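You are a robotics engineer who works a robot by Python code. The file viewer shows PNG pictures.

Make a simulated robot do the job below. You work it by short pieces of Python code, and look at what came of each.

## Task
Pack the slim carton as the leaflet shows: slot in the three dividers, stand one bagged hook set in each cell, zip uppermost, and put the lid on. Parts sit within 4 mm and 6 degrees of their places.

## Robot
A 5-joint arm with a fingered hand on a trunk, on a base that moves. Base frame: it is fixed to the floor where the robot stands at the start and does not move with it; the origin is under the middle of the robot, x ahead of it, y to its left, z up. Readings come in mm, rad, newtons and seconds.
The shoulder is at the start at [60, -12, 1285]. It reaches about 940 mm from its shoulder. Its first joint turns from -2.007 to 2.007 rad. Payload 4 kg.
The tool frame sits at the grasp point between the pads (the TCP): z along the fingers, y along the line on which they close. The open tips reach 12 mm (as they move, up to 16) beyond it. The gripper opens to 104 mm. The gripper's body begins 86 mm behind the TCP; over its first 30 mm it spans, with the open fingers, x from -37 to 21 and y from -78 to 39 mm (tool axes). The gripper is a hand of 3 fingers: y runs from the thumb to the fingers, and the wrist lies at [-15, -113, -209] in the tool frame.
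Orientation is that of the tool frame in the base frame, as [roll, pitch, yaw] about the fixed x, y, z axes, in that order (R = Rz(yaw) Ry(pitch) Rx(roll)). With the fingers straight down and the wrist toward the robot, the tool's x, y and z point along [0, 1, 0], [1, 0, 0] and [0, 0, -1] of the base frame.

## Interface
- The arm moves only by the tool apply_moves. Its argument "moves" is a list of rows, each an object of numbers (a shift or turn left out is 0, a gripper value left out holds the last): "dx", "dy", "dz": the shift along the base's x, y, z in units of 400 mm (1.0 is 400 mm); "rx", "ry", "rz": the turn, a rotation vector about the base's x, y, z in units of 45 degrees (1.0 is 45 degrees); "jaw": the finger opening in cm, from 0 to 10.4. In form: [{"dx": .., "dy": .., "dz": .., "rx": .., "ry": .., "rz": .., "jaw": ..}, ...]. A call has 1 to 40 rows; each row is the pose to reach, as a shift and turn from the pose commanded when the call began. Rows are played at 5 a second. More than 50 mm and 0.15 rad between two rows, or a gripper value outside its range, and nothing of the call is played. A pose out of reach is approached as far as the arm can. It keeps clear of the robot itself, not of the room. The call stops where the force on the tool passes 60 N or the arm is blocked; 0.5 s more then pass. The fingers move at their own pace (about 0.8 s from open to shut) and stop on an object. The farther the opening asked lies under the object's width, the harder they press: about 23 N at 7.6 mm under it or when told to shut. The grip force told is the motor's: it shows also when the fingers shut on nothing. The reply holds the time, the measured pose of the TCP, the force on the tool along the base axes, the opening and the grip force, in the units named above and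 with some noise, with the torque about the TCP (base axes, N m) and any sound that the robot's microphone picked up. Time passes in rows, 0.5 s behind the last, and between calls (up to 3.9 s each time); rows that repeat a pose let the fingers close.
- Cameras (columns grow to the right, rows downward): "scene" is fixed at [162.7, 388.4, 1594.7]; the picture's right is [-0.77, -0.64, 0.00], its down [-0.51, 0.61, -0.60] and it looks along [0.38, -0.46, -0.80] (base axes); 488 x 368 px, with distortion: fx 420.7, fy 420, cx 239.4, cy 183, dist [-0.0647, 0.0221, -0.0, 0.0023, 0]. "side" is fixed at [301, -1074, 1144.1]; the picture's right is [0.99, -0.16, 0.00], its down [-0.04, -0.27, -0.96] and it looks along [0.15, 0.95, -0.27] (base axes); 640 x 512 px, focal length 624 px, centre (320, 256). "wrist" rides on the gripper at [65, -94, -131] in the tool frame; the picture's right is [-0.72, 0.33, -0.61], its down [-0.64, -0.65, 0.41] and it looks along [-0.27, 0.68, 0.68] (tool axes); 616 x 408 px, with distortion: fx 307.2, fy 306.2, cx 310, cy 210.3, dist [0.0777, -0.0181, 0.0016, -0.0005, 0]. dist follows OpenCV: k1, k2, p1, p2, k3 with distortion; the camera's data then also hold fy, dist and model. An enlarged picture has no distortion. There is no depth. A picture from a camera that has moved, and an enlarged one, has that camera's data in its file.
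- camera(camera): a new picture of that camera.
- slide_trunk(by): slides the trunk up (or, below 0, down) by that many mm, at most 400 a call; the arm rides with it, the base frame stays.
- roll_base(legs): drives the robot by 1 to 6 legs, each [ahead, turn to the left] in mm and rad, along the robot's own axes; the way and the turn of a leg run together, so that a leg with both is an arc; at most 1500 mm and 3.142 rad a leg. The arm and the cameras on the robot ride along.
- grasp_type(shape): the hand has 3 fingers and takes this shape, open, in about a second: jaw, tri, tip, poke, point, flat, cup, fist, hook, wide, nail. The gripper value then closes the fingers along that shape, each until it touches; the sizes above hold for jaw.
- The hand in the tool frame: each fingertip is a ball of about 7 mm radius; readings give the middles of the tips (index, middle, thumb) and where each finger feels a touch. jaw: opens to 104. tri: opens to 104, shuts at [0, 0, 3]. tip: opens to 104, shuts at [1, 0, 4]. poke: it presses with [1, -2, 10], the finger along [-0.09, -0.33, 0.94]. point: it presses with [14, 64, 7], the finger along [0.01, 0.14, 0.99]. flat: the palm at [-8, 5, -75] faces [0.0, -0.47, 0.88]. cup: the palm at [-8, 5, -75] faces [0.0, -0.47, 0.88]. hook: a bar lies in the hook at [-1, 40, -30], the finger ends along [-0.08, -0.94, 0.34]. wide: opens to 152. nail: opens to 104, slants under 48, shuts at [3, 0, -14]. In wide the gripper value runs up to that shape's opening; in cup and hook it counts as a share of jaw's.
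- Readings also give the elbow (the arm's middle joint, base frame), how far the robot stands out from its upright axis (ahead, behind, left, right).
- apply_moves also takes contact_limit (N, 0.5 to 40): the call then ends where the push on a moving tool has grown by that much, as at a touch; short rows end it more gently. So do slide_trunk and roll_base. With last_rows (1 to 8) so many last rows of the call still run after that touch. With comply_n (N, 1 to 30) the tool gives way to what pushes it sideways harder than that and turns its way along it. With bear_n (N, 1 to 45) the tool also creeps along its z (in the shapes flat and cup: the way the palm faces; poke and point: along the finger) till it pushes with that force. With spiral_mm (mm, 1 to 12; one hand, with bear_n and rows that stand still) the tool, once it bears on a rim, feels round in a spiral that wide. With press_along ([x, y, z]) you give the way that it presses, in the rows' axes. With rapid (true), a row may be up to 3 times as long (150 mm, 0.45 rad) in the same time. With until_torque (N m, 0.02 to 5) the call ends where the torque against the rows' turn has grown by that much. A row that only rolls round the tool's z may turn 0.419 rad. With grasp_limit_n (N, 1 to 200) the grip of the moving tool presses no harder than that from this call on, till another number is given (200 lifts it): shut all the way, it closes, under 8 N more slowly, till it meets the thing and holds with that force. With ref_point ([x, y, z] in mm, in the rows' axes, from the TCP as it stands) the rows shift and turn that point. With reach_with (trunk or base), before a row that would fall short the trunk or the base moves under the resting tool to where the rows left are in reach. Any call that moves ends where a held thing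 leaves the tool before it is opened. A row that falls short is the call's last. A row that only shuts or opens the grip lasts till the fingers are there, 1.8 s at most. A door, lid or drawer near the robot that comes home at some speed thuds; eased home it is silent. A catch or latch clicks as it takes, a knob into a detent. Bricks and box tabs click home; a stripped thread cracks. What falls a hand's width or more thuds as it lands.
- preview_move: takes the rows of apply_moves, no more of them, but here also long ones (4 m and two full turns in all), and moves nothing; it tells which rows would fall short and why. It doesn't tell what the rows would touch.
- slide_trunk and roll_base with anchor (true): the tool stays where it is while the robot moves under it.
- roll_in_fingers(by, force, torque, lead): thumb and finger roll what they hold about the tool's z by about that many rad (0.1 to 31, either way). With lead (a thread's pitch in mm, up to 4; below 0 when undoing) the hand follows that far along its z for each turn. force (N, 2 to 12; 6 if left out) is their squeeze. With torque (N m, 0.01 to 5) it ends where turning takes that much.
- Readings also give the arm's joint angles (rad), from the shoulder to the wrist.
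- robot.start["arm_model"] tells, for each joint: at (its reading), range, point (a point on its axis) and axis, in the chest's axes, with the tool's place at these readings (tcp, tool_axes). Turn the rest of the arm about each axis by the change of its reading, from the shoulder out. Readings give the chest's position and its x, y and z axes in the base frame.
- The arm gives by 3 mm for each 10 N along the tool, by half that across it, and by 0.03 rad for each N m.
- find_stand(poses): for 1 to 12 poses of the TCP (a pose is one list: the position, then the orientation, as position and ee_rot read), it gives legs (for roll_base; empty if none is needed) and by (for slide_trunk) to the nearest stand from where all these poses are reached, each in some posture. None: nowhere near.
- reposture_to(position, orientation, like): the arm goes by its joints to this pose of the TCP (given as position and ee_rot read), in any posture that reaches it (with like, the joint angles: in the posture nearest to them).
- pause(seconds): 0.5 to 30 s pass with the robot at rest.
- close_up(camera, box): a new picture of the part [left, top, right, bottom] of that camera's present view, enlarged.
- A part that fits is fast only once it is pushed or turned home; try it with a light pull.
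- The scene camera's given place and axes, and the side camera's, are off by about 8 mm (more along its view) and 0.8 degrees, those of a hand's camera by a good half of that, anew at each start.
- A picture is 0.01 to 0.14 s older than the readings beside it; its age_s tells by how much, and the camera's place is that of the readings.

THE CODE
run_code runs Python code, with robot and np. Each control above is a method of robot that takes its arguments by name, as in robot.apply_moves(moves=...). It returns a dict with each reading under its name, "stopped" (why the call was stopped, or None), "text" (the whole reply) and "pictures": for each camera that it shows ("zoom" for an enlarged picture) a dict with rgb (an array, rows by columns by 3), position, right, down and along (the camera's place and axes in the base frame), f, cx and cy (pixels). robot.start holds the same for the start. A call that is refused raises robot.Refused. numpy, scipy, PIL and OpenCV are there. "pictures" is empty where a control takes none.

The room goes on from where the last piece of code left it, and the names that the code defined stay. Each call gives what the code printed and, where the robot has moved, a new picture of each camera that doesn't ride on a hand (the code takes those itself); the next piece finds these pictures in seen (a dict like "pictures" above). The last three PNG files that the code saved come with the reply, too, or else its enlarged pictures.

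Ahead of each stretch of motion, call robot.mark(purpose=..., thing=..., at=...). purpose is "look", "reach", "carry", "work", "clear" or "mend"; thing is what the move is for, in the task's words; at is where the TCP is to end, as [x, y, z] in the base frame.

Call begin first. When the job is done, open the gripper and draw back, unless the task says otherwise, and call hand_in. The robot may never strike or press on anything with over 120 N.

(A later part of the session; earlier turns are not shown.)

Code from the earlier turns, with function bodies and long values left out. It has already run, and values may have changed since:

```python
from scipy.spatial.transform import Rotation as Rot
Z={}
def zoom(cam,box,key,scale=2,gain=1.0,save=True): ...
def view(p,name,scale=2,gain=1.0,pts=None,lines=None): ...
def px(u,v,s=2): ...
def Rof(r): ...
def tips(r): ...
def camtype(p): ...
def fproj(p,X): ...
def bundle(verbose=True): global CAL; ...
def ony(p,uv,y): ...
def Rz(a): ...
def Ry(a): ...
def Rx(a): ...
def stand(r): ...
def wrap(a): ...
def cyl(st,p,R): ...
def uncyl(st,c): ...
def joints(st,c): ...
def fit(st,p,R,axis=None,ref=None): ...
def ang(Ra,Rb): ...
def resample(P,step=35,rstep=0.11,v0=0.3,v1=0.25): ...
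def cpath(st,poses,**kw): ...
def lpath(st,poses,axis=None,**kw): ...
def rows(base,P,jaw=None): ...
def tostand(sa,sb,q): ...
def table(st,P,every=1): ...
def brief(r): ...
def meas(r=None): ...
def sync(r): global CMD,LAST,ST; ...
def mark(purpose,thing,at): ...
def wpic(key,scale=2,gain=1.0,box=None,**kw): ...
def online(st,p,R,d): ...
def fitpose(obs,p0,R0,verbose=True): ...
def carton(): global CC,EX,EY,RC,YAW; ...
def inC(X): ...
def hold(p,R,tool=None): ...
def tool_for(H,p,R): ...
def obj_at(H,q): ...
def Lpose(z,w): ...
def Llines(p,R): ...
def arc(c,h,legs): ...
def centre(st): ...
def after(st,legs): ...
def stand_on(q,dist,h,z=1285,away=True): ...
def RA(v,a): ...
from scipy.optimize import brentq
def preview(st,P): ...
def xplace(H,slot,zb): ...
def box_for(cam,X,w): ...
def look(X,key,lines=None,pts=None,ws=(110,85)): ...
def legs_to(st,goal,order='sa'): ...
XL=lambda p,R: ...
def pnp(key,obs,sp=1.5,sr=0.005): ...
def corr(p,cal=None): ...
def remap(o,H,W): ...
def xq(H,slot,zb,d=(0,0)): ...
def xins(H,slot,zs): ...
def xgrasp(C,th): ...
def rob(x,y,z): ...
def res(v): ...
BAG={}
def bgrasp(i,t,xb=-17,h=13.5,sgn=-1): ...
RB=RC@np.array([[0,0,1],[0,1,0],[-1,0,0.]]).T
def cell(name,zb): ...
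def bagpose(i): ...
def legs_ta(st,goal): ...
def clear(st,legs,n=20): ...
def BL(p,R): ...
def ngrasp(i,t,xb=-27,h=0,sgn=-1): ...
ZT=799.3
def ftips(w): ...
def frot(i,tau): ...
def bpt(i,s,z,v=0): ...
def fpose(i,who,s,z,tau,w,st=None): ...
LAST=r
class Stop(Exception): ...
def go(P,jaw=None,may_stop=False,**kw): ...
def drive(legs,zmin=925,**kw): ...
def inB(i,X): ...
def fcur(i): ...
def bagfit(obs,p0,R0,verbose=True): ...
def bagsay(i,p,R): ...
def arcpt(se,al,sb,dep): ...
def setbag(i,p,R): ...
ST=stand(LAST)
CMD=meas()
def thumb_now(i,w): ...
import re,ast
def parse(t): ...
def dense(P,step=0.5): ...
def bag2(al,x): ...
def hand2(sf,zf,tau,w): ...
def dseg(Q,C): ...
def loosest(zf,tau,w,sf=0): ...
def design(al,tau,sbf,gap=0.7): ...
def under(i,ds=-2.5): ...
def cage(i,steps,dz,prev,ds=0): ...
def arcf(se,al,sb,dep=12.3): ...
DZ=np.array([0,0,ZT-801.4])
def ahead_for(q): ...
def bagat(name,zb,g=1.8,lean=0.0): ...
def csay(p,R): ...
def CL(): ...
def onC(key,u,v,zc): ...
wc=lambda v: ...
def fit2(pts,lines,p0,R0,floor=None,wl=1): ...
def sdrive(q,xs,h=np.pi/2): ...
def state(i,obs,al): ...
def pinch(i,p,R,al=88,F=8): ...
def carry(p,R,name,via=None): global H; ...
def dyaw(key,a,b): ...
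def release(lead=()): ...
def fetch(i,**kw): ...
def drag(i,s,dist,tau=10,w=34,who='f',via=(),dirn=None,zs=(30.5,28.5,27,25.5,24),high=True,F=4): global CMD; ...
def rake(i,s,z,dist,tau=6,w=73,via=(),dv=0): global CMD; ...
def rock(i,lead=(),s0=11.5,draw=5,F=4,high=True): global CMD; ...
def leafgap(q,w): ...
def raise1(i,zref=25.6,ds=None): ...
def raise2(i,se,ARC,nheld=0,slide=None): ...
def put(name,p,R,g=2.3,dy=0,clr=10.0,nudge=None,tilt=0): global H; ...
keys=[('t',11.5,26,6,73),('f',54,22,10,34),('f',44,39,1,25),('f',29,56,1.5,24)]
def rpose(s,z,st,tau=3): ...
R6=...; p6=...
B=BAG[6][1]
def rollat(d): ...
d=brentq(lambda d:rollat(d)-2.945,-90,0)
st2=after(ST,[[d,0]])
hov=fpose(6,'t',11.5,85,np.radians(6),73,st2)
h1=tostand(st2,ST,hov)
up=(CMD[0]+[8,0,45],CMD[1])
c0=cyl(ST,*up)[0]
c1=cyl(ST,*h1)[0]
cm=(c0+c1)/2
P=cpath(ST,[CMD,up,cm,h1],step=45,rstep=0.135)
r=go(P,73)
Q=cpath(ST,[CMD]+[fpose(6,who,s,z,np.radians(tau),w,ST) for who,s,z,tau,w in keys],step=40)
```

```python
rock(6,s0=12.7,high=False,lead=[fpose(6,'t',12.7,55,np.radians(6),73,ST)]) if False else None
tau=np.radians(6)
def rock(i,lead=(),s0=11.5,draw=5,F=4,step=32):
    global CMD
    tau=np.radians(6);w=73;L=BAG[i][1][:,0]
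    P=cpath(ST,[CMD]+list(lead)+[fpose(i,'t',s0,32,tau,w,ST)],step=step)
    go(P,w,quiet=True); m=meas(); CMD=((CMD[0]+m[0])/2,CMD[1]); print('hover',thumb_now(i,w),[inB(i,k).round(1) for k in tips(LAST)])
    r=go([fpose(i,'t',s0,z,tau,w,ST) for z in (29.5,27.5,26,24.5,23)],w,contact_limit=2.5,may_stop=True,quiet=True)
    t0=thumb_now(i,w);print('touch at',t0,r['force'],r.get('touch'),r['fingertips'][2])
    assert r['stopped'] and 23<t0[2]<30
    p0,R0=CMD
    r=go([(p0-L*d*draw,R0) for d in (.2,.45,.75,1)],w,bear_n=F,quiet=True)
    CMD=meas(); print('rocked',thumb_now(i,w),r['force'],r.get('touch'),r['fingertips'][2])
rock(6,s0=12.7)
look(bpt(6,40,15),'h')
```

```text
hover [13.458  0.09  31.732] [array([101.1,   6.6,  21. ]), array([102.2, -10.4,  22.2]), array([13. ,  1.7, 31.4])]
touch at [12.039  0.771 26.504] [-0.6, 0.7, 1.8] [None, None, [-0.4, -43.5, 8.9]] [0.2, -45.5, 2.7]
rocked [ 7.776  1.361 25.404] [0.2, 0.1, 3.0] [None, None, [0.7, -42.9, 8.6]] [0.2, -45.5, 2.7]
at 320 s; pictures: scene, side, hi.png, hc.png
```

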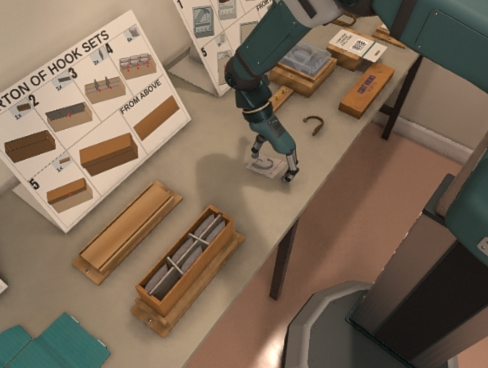

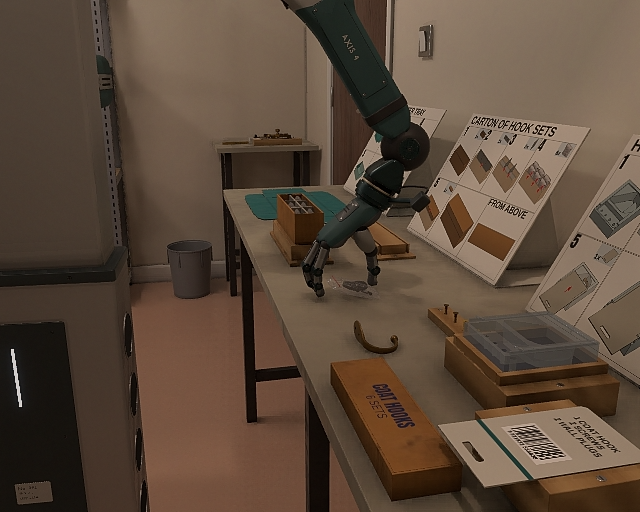

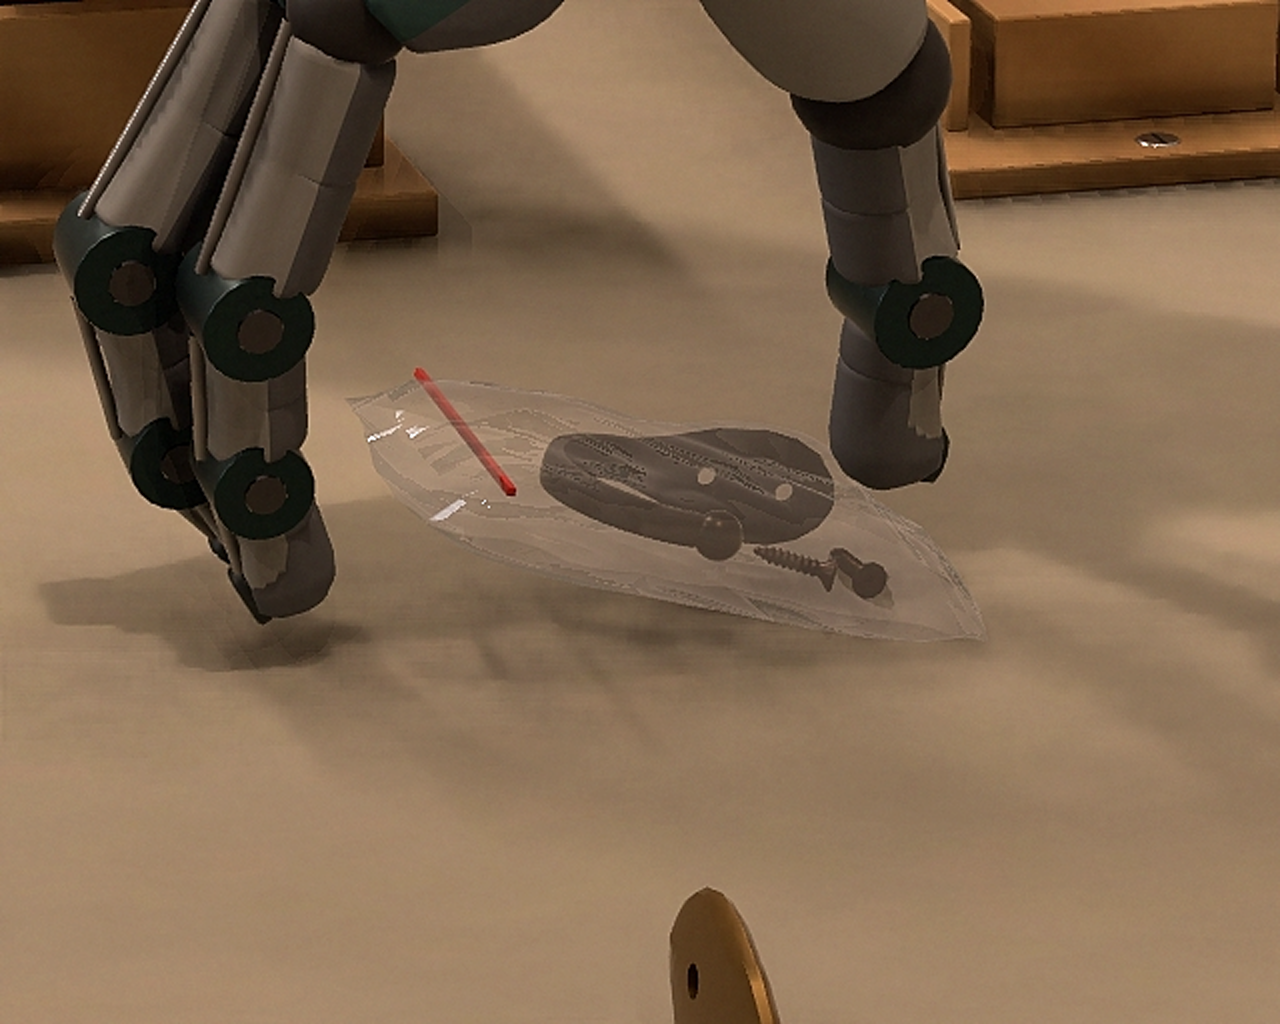

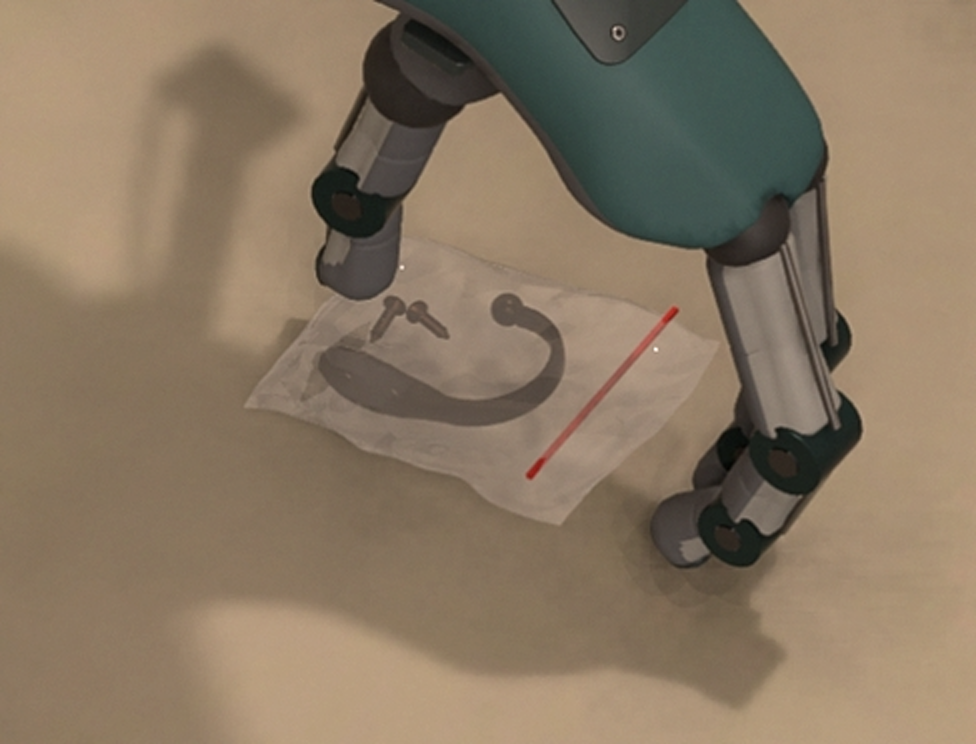

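```python
p,R=state(6,[('zm','hi',417,371),('zp','hi',511,492),('ball','hi',719,535),('em','hi',345,399),('ep','hi',430,521),('tp','hi',986,639),('tm','hc',244,407),('zm','hc',530,477),('zp','hc',675,310),('em','hc',561,525),('ep','hc',720,344),('ball','hc',508,310)],16)
al=np.degrees(np.arcsin(R[2,0])); assert al>9
raise1(6,25.3,ds=-min(2,max(0,(17-al)*0.42)))
```

```text
resid [0.1 0.5 0.4 0.4 0.8 0.4 0.3 0.1 0.1 0.2 0.1 0.3]
tail edge [-1.2 -0.1  3.9] zip edge [76.6 -0.  26.5] rise 16.1 width axis [-0.002  1.     0.004]
tips in bag [array([95.7,  7.7, -8.9]), array([97. , -9.3, -8.1]), array([14.1,  3. , 25.9])]
None 29.6 1.0 [-0.2, -1.0, 0.4] [array([52.7,  7. , 21.6]), array([52.6, -9.5, 22.7]), array([11.2,  1.9, 31.2])] [None, None, [0.7, -14.4, 6.4]]
at 323 s; pictures: scene, side, hi.png, hc.png
```

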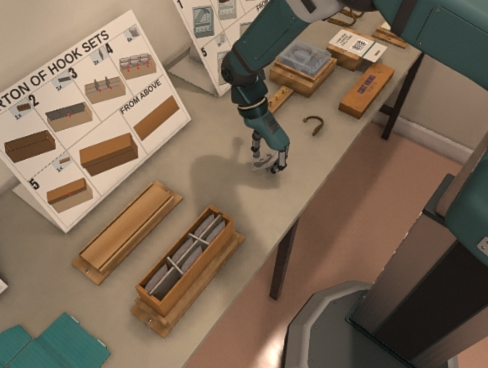

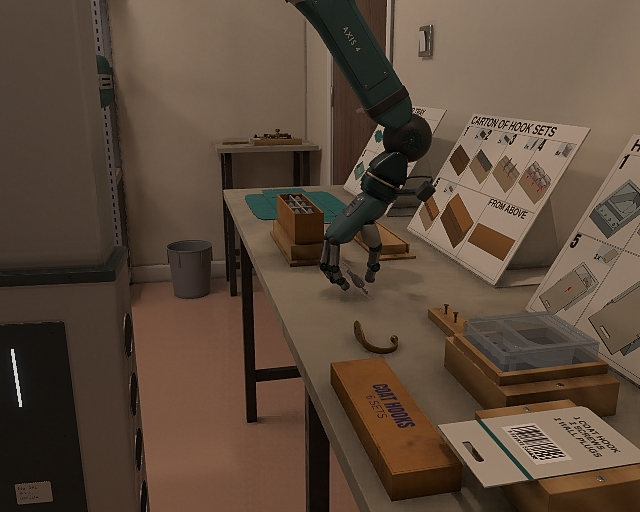

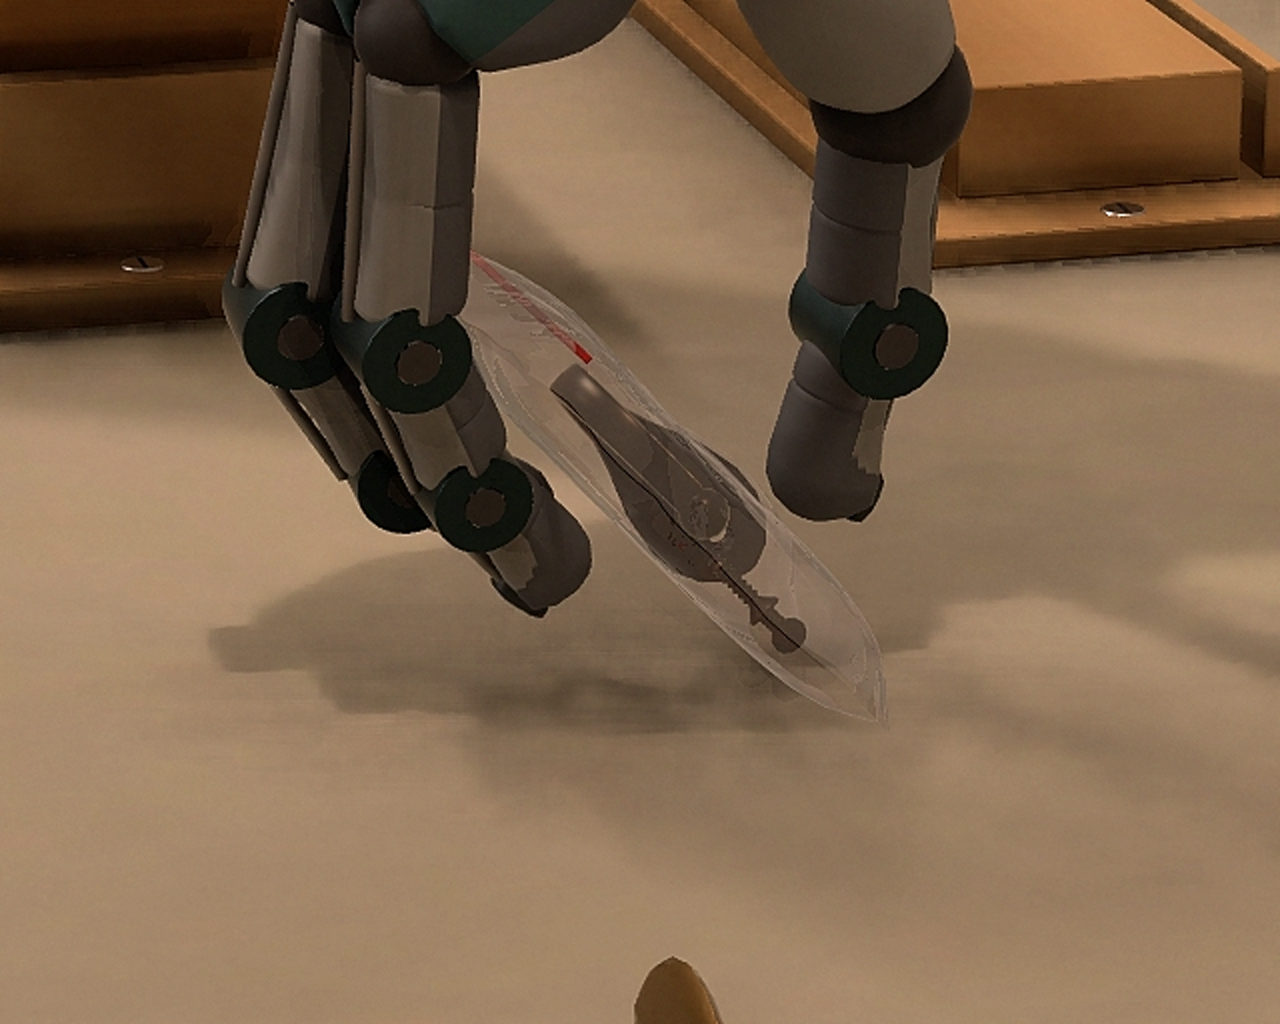

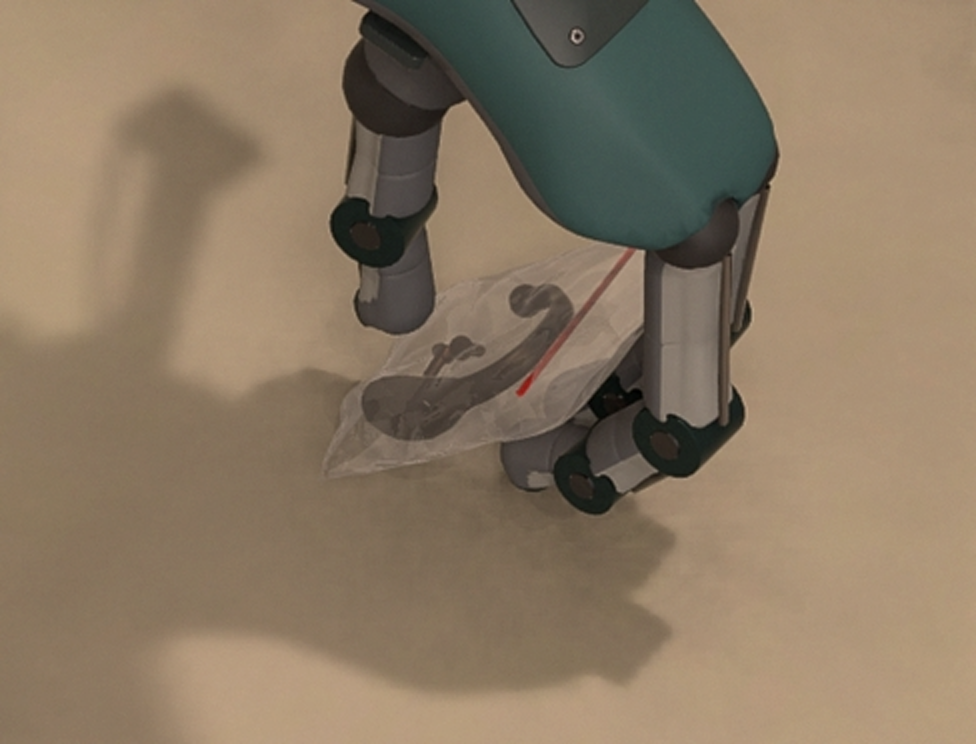

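```python
p0,R0=bagpose(6)
p,R=fit2([('zp','hi',589,360),('tp','hi',888,726),('ball','hi',712,515),('zm','hc',520,394),('tm','hc',323,476),('ball','hc',525,300)],[('z','hi',474,257),('z','hc',633,250)],p0+R0@[12,0,0],R0@Rot.from_euler('y',-52,degrees=True).as_matrix())
bagsay(6,p,R); print('tips in bag',[((t-DZ-p)@R+[0,0,9.35]).round(1) for t in tips(LAST)])
se=inB(6,p+R@[0,0,-4.1])[0]; sb0=np.mean([((t-DZ-p)@R)[0] for t in tips(LAST)[:2]]); al=np.degrees(np.arcsin(R[2,0])); print(se,sb0,al,arcf(se,al,sb0,14))
assert 46<al<58 and 36<sb0<50
ARC=[(al+4,sb0+1,5.5,34),(al+8,sb0+2.5,1.5,37.2),(al+12,sb0+5,0.5,32),(69,50,1,27.5),(75,53,1,24.3),(81,55,1.5,24.3),(85,56,1.5,24.3)]
def arcrows(i,se,ARC,dep0=13.5):
    return [fpose(i,'f',*arcf(se,al,sb,dep0 if k==0 else 12.5),np.radians(tau),w,ST) for k,(al,sb,tau,w) in enumerate(ARC)],[a[3] for a in ARC]
P,J=arcrows(6,se+1.5,ARC); P[0]=fpose(6,'f',*arcf(se+1.5,ARC[0][0],ARC[0][1],13.5),np.radians(5.5),31.5,ST)
r=go(P,J,may_stop=True,quiet=True)
if r['stopped'] and 'left the tool' in r['stopped']:
    k=int(re.search(r'row (\d+)',r['stopped']).group(1))-1; print('squeeze lapsed in row',k+1)
    A2=[(al+5,sb0+2,4,30.5),(al+11,sb0+5,1.5,27.4)]+[(69,50,1,24.3)]+ARC[4:] if k<2 else ARC[k:]
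    r=go(*arcrows(6,se+1.5,A2),may_stop=True,quiet=True)
print(r['stopped'],r['opening'],r['finger_force'],r['force'],[inB(6,t).round(1) for t in tips(r)],r.get('touch'))
look(bpt(6,18,42),'h')
```

```text
res [-0.4 -0.5  0.5  1.  -0.6 -0.4  0.2 -0.2 -1.1  0.7  0.5 -0.9  0.4 -0.3]
tail edge [9.1 0.7 1.3] zip edge [64.2  3.2 60.6] rise 47.0 width axis [-0.061  0.998  0.014]
tips in bag [array([ 46.3,   4. , -11.6]), array([ 46.5, -12.5,  -9.9]), array([24.8,  1.6, 25.4])]
9.06792911615819 46.41043280105675 46.94551385655376 (np.float64(50.98189927754735), np.float64(24.354617182201476))
None 25.4 0.2 [-1.1, 0.4, -1.2] [array([27.9,  6.5, 54.1]), array([ 26.9, -10.5,  55.5]), array([-11.8,   0.2,  56.2])] None
at 325 s; pictures: scene, side, hi.png, hc.png
```

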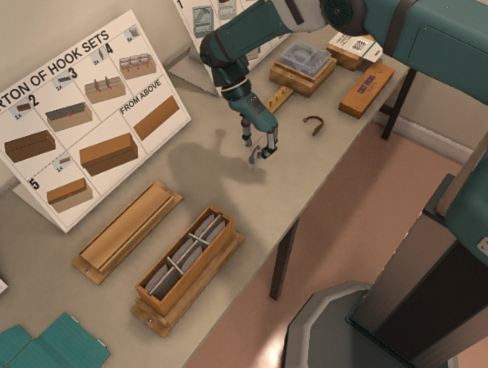

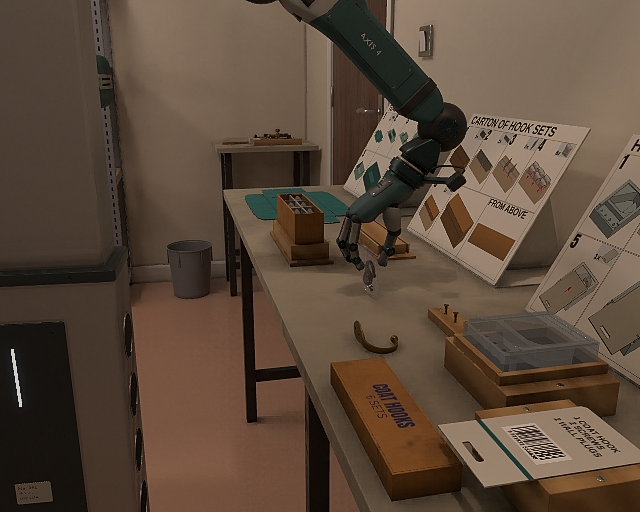

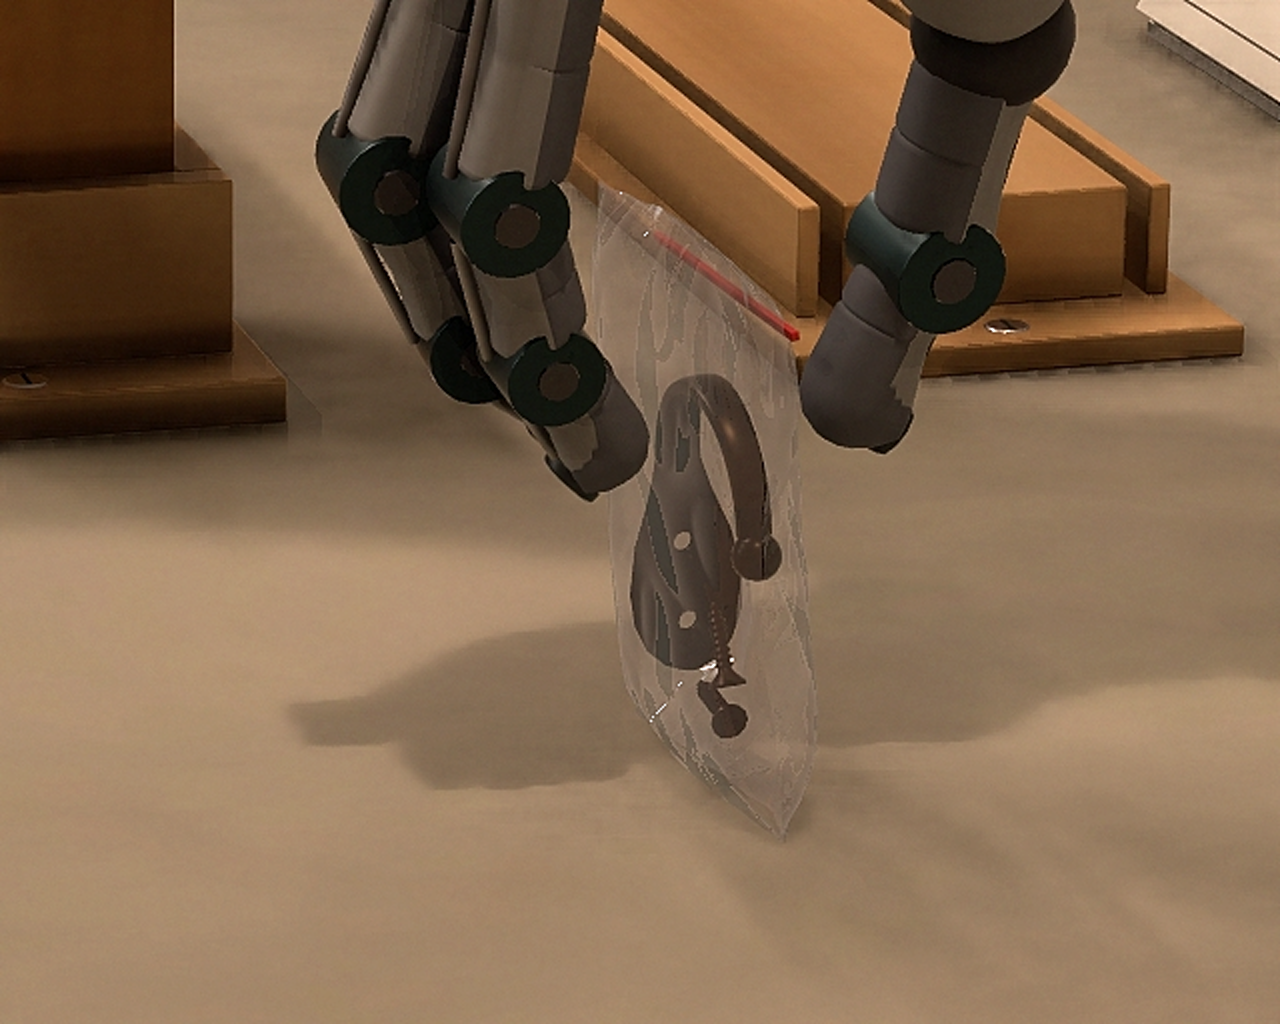

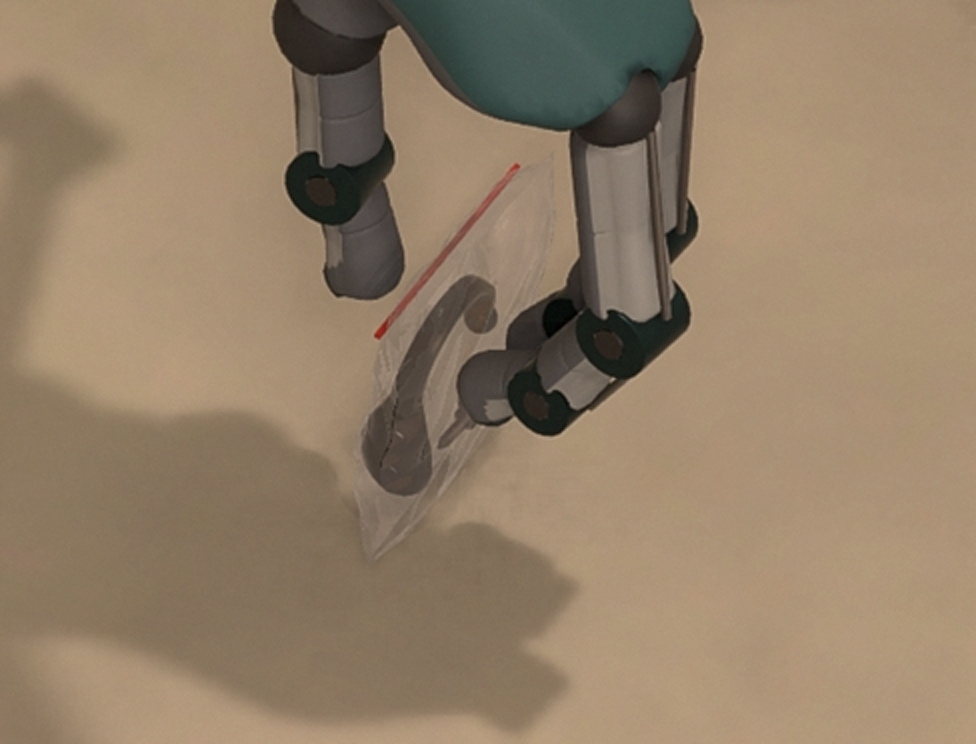

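```python
p,R=state(6,[('zm','hi',657,236),('zp','hi',797,336),('ball','hi',757,557),('tp','hi',783,842),('em','hi',598,183),('zm','hc',378,337),('zp','hc',518,166),('tm','hc',371,563),('ep','hc',553,155),('ball','hc',480,317)],85)
JW=24.3
pinch(6,p,R,al=88)
```

```text
resid [0.4 0.8 0.3 0.3 0.1 0.1 0.3 1.3 1.1 0.7]
tail edge [ 7.7 -0.1  1.9] zip edge [14.7 -0.9 82.6] rise 85.0 width axis [-0.064  0.998  0.015]
tips in bag [array([ 55.8,   6.1, -10.5]), array([ 57.3, -10.8,  -8.3]), array([54.5,  2.4, 29.6])]
shift -2.8
None 17.4 7.9 [-0.2, 0.0, -0.1] [[5.8, 9.3, 4.4], [-11.0, 8.9, 3.7], [-0.7, -9.8, 3.7]]
at 326 s; pictures: scene, side, hi.png, hc.png
```

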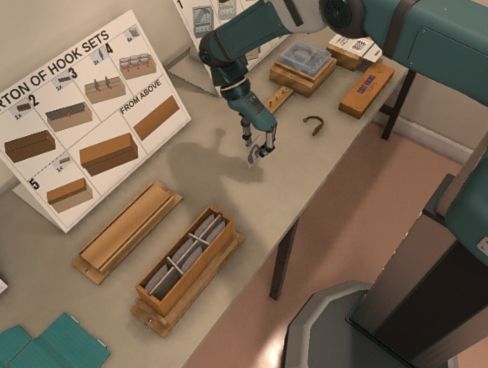

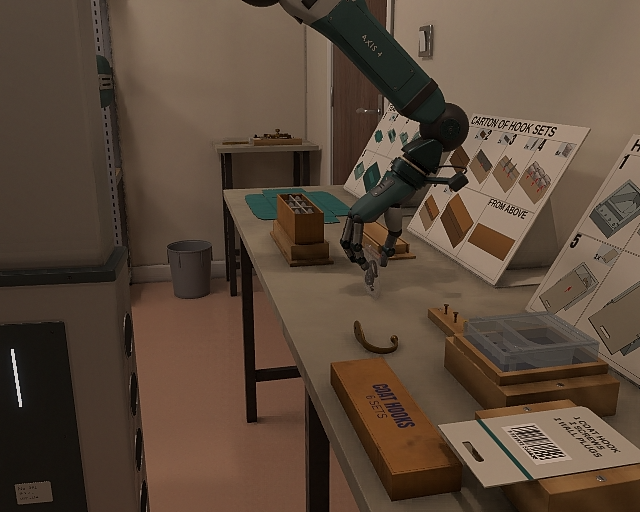

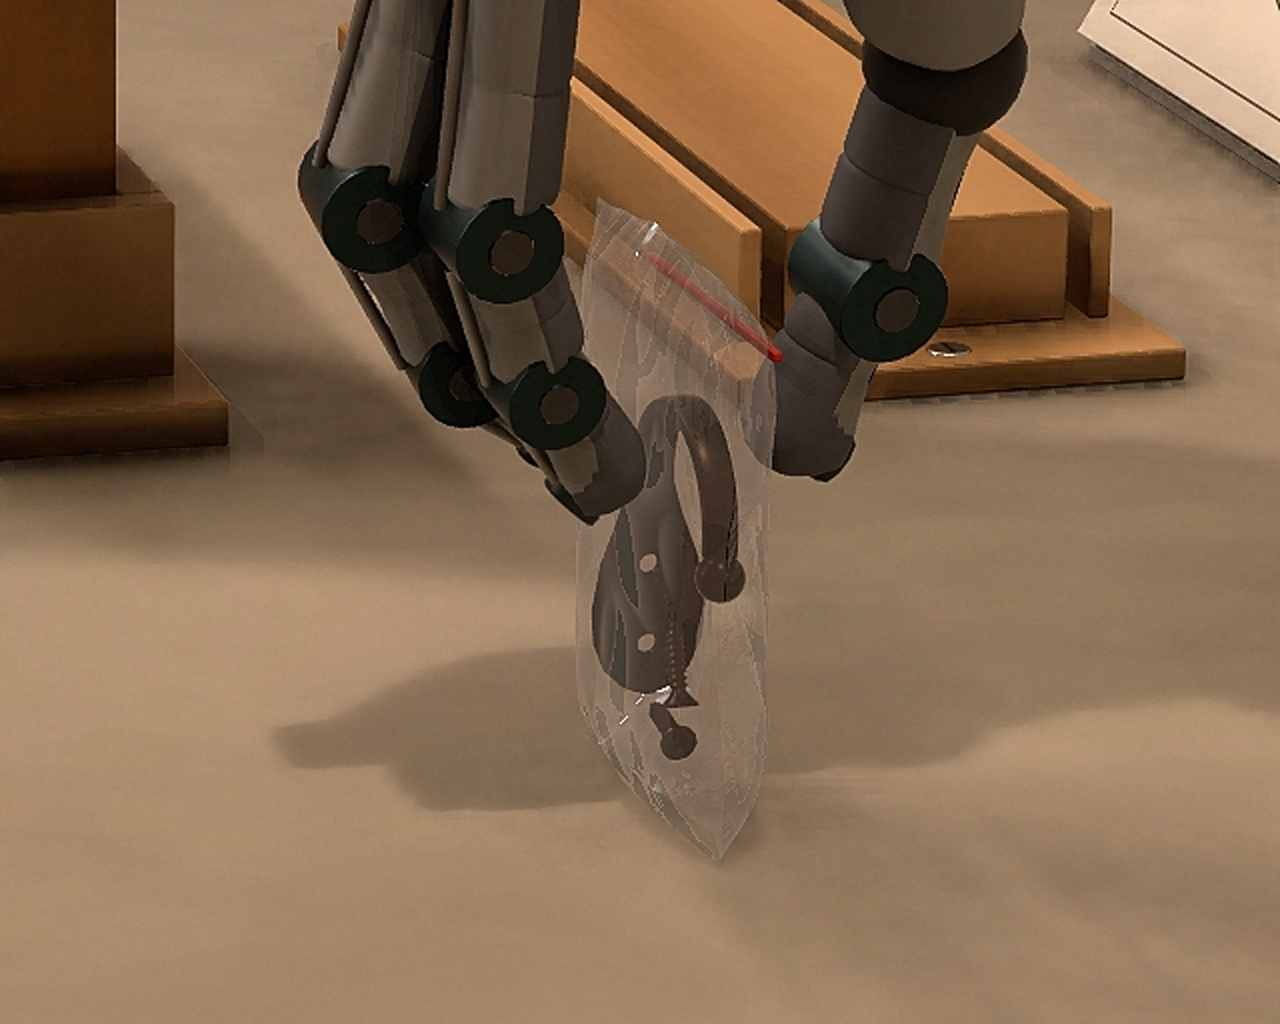

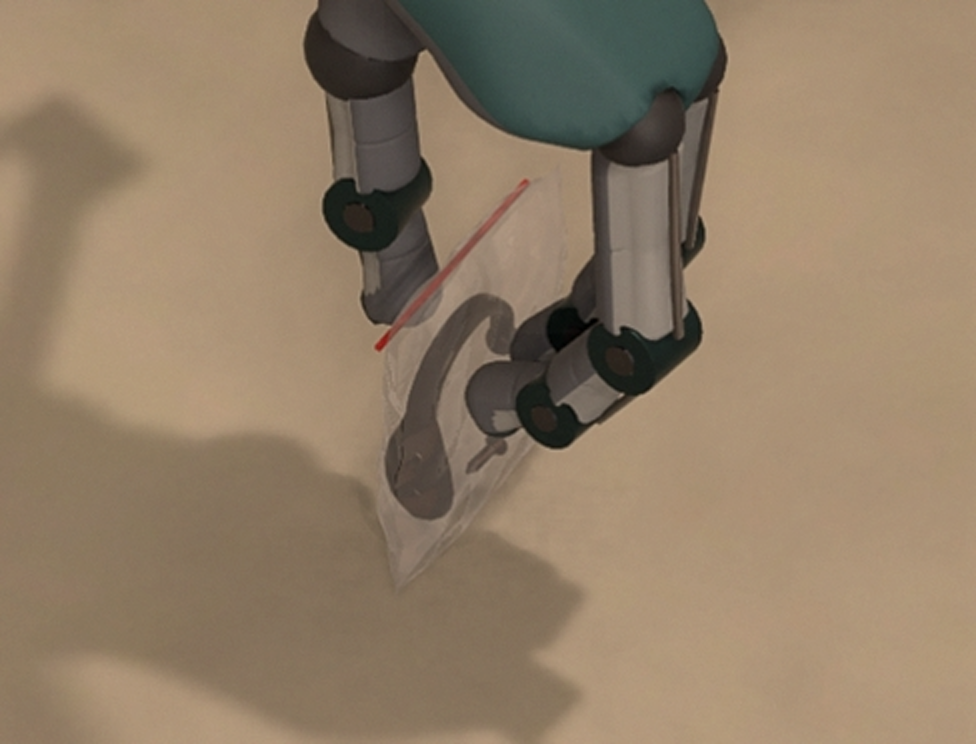

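```python
import inspect
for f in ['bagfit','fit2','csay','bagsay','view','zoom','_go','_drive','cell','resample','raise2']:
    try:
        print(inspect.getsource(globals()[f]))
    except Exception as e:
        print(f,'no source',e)
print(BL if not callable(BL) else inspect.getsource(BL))
print(RB, LAST['position'],LAST['ee_rot'],cyl(ST,*CMD))
view(corr(Z['hi']),'hi',2,1.8); view(corr(Z['hc']),'hc',2,1.3)
```

```text
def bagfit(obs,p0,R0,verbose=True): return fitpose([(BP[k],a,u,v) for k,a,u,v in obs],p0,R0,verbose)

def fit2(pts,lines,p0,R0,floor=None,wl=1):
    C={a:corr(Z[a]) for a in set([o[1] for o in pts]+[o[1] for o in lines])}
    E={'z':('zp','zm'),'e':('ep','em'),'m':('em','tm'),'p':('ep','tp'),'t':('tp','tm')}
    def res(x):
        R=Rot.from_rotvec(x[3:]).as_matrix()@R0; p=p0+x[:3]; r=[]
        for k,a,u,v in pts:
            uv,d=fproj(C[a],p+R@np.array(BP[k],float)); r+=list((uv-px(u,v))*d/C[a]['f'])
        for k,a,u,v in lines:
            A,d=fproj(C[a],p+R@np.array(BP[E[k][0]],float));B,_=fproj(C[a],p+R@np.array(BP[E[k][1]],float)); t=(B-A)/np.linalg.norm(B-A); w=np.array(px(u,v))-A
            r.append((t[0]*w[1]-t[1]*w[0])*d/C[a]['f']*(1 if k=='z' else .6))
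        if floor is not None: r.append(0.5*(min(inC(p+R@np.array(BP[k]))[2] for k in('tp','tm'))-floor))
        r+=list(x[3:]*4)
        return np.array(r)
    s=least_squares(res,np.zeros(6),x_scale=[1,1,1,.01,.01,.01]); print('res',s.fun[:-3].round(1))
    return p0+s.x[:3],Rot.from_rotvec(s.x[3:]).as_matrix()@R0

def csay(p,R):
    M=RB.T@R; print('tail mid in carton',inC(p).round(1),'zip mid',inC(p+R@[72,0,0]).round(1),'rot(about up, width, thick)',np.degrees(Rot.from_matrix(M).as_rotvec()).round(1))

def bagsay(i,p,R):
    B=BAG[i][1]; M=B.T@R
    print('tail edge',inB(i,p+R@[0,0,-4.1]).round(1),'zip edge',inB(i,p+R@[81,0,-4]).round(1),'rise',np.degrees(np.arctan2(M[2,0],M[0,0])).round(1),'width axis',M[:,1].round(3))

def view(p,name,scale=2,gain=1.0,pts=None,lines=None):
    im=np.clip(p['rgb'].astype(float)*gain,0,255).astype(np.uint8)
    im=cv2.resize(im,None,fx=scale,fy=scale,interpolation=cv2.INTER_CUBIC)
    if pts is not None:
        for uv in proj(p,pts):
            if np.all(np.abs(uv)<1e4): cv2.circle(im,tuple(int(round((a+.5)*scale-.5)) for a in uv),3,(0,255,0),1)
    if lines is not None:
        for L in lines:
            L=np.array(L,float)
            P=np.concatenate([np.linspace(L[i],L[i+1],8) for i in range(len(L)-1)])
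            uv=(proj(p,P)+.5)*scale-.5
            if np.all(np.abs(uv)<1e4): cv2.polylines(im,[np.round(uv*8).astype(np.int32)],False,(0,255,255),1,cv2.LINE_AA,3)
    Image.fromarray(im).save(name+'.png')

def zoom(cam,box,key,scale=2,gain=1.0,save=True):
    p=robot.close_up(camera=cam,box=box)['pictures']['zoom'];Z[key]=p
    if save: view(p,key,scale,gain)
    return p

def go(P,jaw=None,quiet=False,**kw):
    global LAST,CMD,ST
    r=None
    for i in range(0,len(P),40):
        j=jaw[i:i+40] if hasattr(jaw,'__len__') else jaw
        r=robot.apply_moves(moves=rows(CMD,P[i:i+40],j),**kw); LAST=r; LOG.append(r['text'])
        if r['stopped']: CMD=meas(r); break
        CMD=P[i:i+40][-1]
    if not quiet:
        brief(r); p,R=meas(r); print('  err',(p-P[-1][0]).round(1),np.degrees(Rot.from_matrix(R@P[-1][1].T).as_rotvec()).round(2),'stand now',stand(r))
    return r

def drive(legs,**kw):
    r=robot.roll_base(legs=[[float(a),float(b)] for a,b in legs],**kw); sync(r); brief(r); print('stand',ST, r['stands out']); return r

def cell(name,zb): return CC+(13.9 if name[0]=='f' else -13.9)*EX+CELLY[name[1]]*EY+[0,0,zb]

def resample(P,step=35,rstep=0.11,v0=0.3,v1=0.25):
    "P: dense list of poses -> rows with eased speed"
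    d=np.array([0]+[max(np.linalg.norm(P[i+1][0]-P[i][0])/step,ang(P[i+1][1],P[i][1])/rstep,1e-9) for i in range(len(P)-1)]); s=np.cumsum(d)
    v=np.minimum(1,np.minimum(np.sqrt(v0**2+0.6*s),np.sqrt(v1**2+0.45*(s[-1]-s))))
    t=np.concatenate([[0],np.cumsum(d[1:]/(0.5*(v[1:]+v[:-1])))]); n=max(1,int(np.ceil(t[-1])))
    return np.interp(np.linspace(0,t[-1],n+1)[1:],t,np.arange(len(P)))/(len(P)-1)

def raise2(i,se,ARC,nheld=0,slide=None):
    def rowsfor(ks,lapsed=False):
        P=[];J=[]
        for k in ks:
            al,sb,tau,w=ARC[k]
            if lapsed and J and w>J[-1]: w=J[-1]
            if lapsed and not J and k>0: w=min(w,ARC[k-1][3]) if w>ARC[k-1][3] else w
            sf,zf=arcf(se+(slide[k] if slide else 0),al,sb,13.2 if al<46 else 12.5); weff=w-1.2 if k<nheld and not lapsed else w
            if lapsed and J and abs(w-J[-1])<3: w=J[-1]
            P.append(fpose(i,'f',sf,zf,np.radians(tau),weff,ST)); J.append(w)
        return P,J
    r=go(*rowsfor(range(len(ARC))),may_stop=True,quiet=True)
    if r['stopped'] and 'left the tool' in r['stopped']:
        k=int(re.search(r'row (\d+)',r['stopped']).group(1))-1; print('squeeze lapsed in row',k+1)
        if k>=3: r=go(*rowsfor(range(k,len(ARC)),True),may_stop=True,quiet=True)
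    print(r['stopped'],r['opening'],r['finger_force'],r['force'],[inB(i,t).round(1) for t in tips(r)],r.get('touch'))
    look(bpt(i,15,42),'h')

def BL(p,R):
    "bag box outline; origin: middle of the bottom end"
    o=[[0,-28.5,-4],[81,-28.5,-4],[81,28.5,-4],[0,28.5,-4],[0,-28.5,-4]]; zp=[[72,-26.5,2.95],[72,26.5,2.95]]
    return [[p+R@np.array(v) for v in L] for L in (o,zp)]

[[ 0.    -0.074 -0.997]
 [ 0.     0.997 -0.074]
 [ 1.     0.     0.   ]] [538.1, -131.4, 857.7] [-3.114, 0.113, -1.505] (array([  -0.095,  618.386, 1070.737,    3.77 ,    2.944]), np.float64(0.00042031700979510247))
at 326 s; pictures: hi.png, hc.png
```

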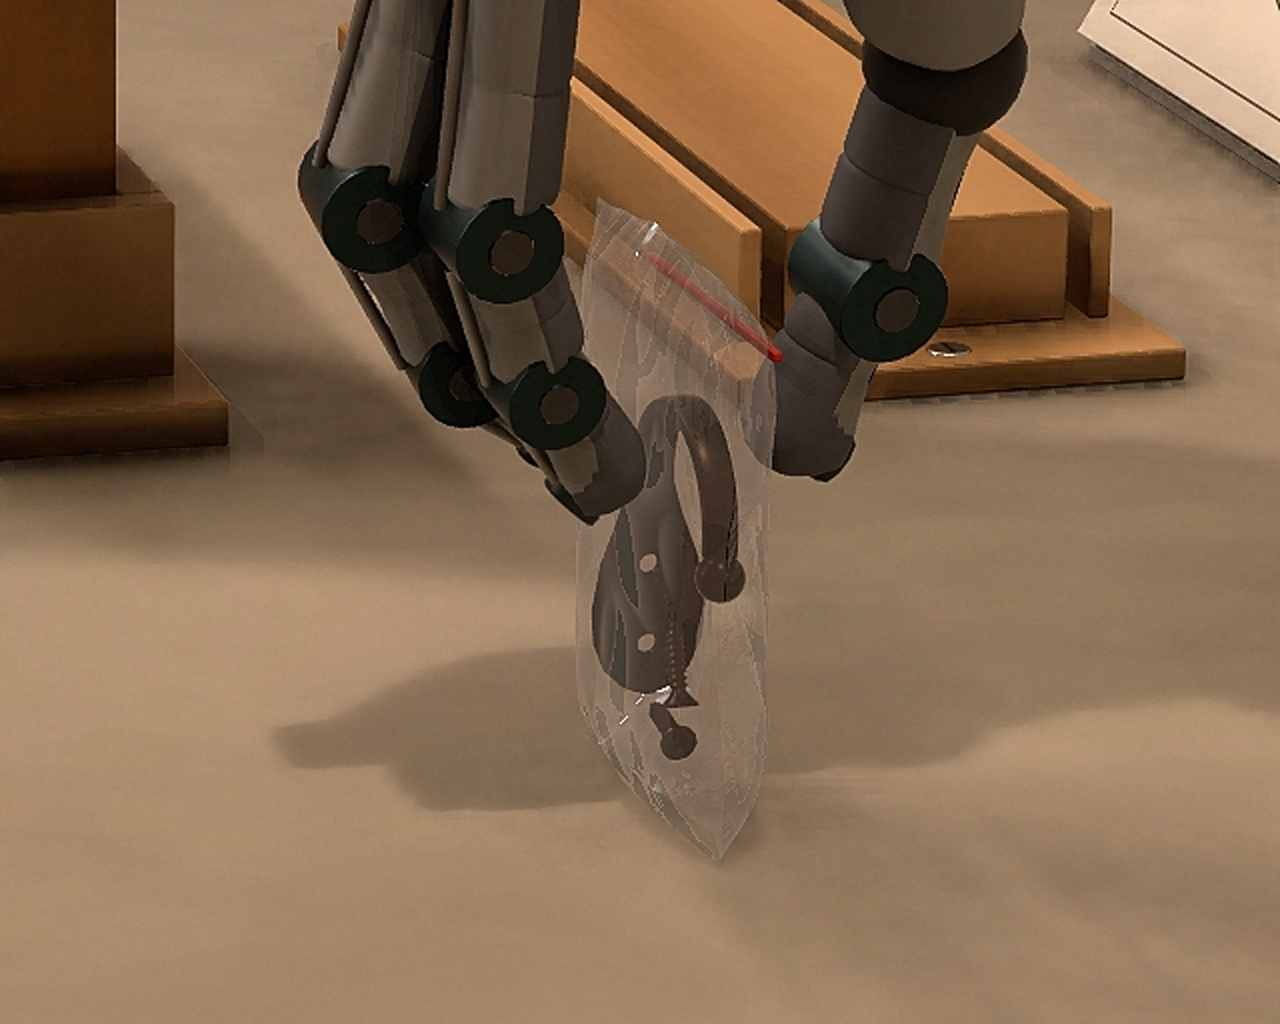

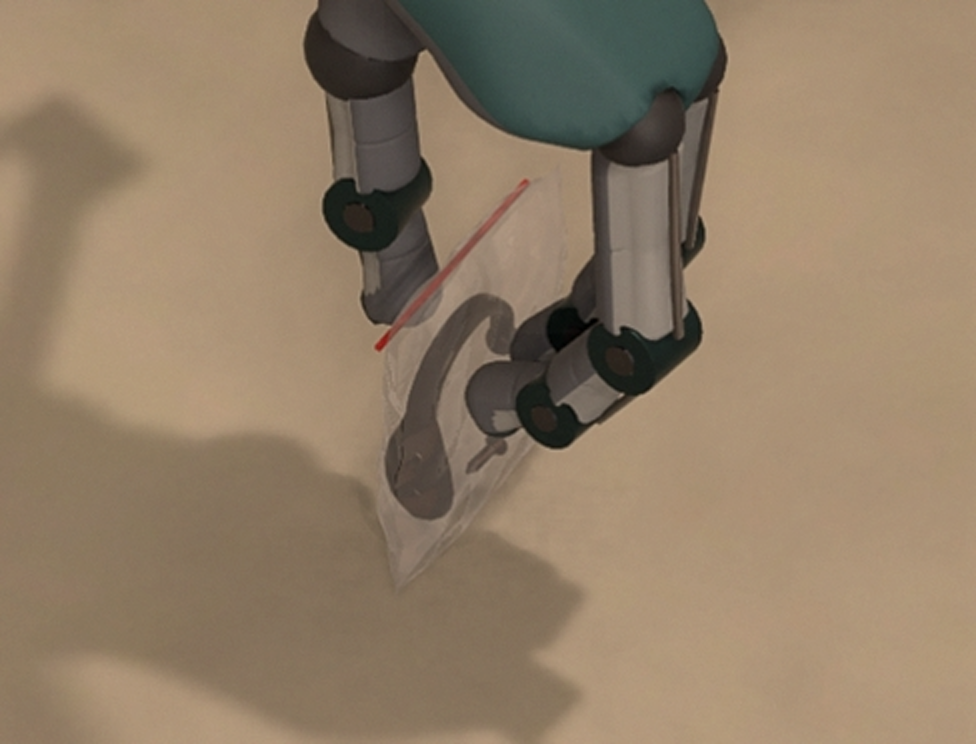

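```python
obs=[('zm','hi',651,257),('zp','hi',780,356),('ball','hi',719,578),('tp','hi',720,862),('em','hi',597,199),
     ('zm','hc',377,348),('zp','hc',527,182),('tm','hc',397,593),('ep','hc',560,172)]
p,R=state(6,obs,89)
print(p,R)
view(corr(Z['hi']),'hi',2,1.8,lines=BL(p,R)); view(corr(Z['hc']),'hc',2,1.3,lines=BL(p,R))
H=hold(p+DZ,R,meas())
q=tool_for(H,*bagat('nL',20)); d=ahead_for(q); st2=after(ST,[[d,0]]); q1=tostand(st2,ST,q)
print(d,cyl(ST,*CMD),cyl(ST,*q1),q1[0],clear(ST,[[d,0]]))
print(robot.start['arm_model']); print(LAST.get('joints'), LAST.keys())
```

```text
resid [0.3 0.9 0.4 0.5 0.1 0.2 0.3 0.6 1.6]
tail edge [ 7.3 -0.5  2. ] zip edge [ 7.1 -1.7 83. ] rise 90.0 width axis [-0.024  1.     0.015]
tips in bag [array([52.9,  8.4, -7. ]), array([56.1, -8. , -7.9]), array([56.1,  3.2, 23.2])]
[ 539.954 -128.964  801.317] [[-0.001  0.089  0.996]
 [ 0.015 -0.996  0.089]
 [ 1.     0.015 -0.001]]
364.3431364480165 (array([  -0.095,  618.386, 1070.737,    3.77 ,    2.944]), np.float64(0.00042031700979510247)) (array([  -0.127,  298.08 , 1186.428,    2.512,   -0.219]), np.float64(9.556402456793354e-17)) [ 433.589 -119.687  973.898] (64, 185)
{'at': [-0.06807, 2.58937, 0.0, 0.91787, 0.0, -2.008, 0.09809], 'range': [[-1.95477, 1.95477], [-0.31416, 2.70526], [0.0, 0.0], [0.03491, 2.56563], [0.0, 0.0], [-2.00713, 2.00713], [-3.00197, 3.00197]], 'point': [[60.0, -0.1, -99.9], [60.0, -0.1, 0.1], [113.3, 3.5, -86.6], [205.9, 9.9, -308.5], [200.2, 9.5, -427.8], [114.2, 3.6, -653.0], [183.9, 8.4, -648.0]], 'axis': [[0.0, 0.0001, -1.0], [-0.0681, 0.9977, 0.0001], [0.0, 0.0, 0.0], [-0.0681, 0.9977, 0.0001], [0.0, 0.0, 0.0], [-0.0681, 0.9977, 0.0001], [0.9951, 0.0679, 0.0716]], 'slides': [False, False, False, False, False, False, False], 'tcp': [349.6, 38.2, -669.7], 'tool_axes':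 [[-0.0748, 0.9924, 0.0978], [0.5475, -0.0411, 0.8358], [0.8335, 0.116, -0.5402]]}
None dict_keys(['stopped', 'text', 'time', 'position', 'ee_rot', 'force', 'wrist_torque', 'opening', 'finger_force', 'shape', 'fingertips', 'touch', 'joint angles', 'elbow', "joints allow a turn about the tool's z of", 'trunk travel left (down, up)', 'robot x, y, heading', 'stands out', 'chest position', 'chest axes', 'stops so far', 'pictures'])
at 326 s; pictures: hi.png, hc.png
```

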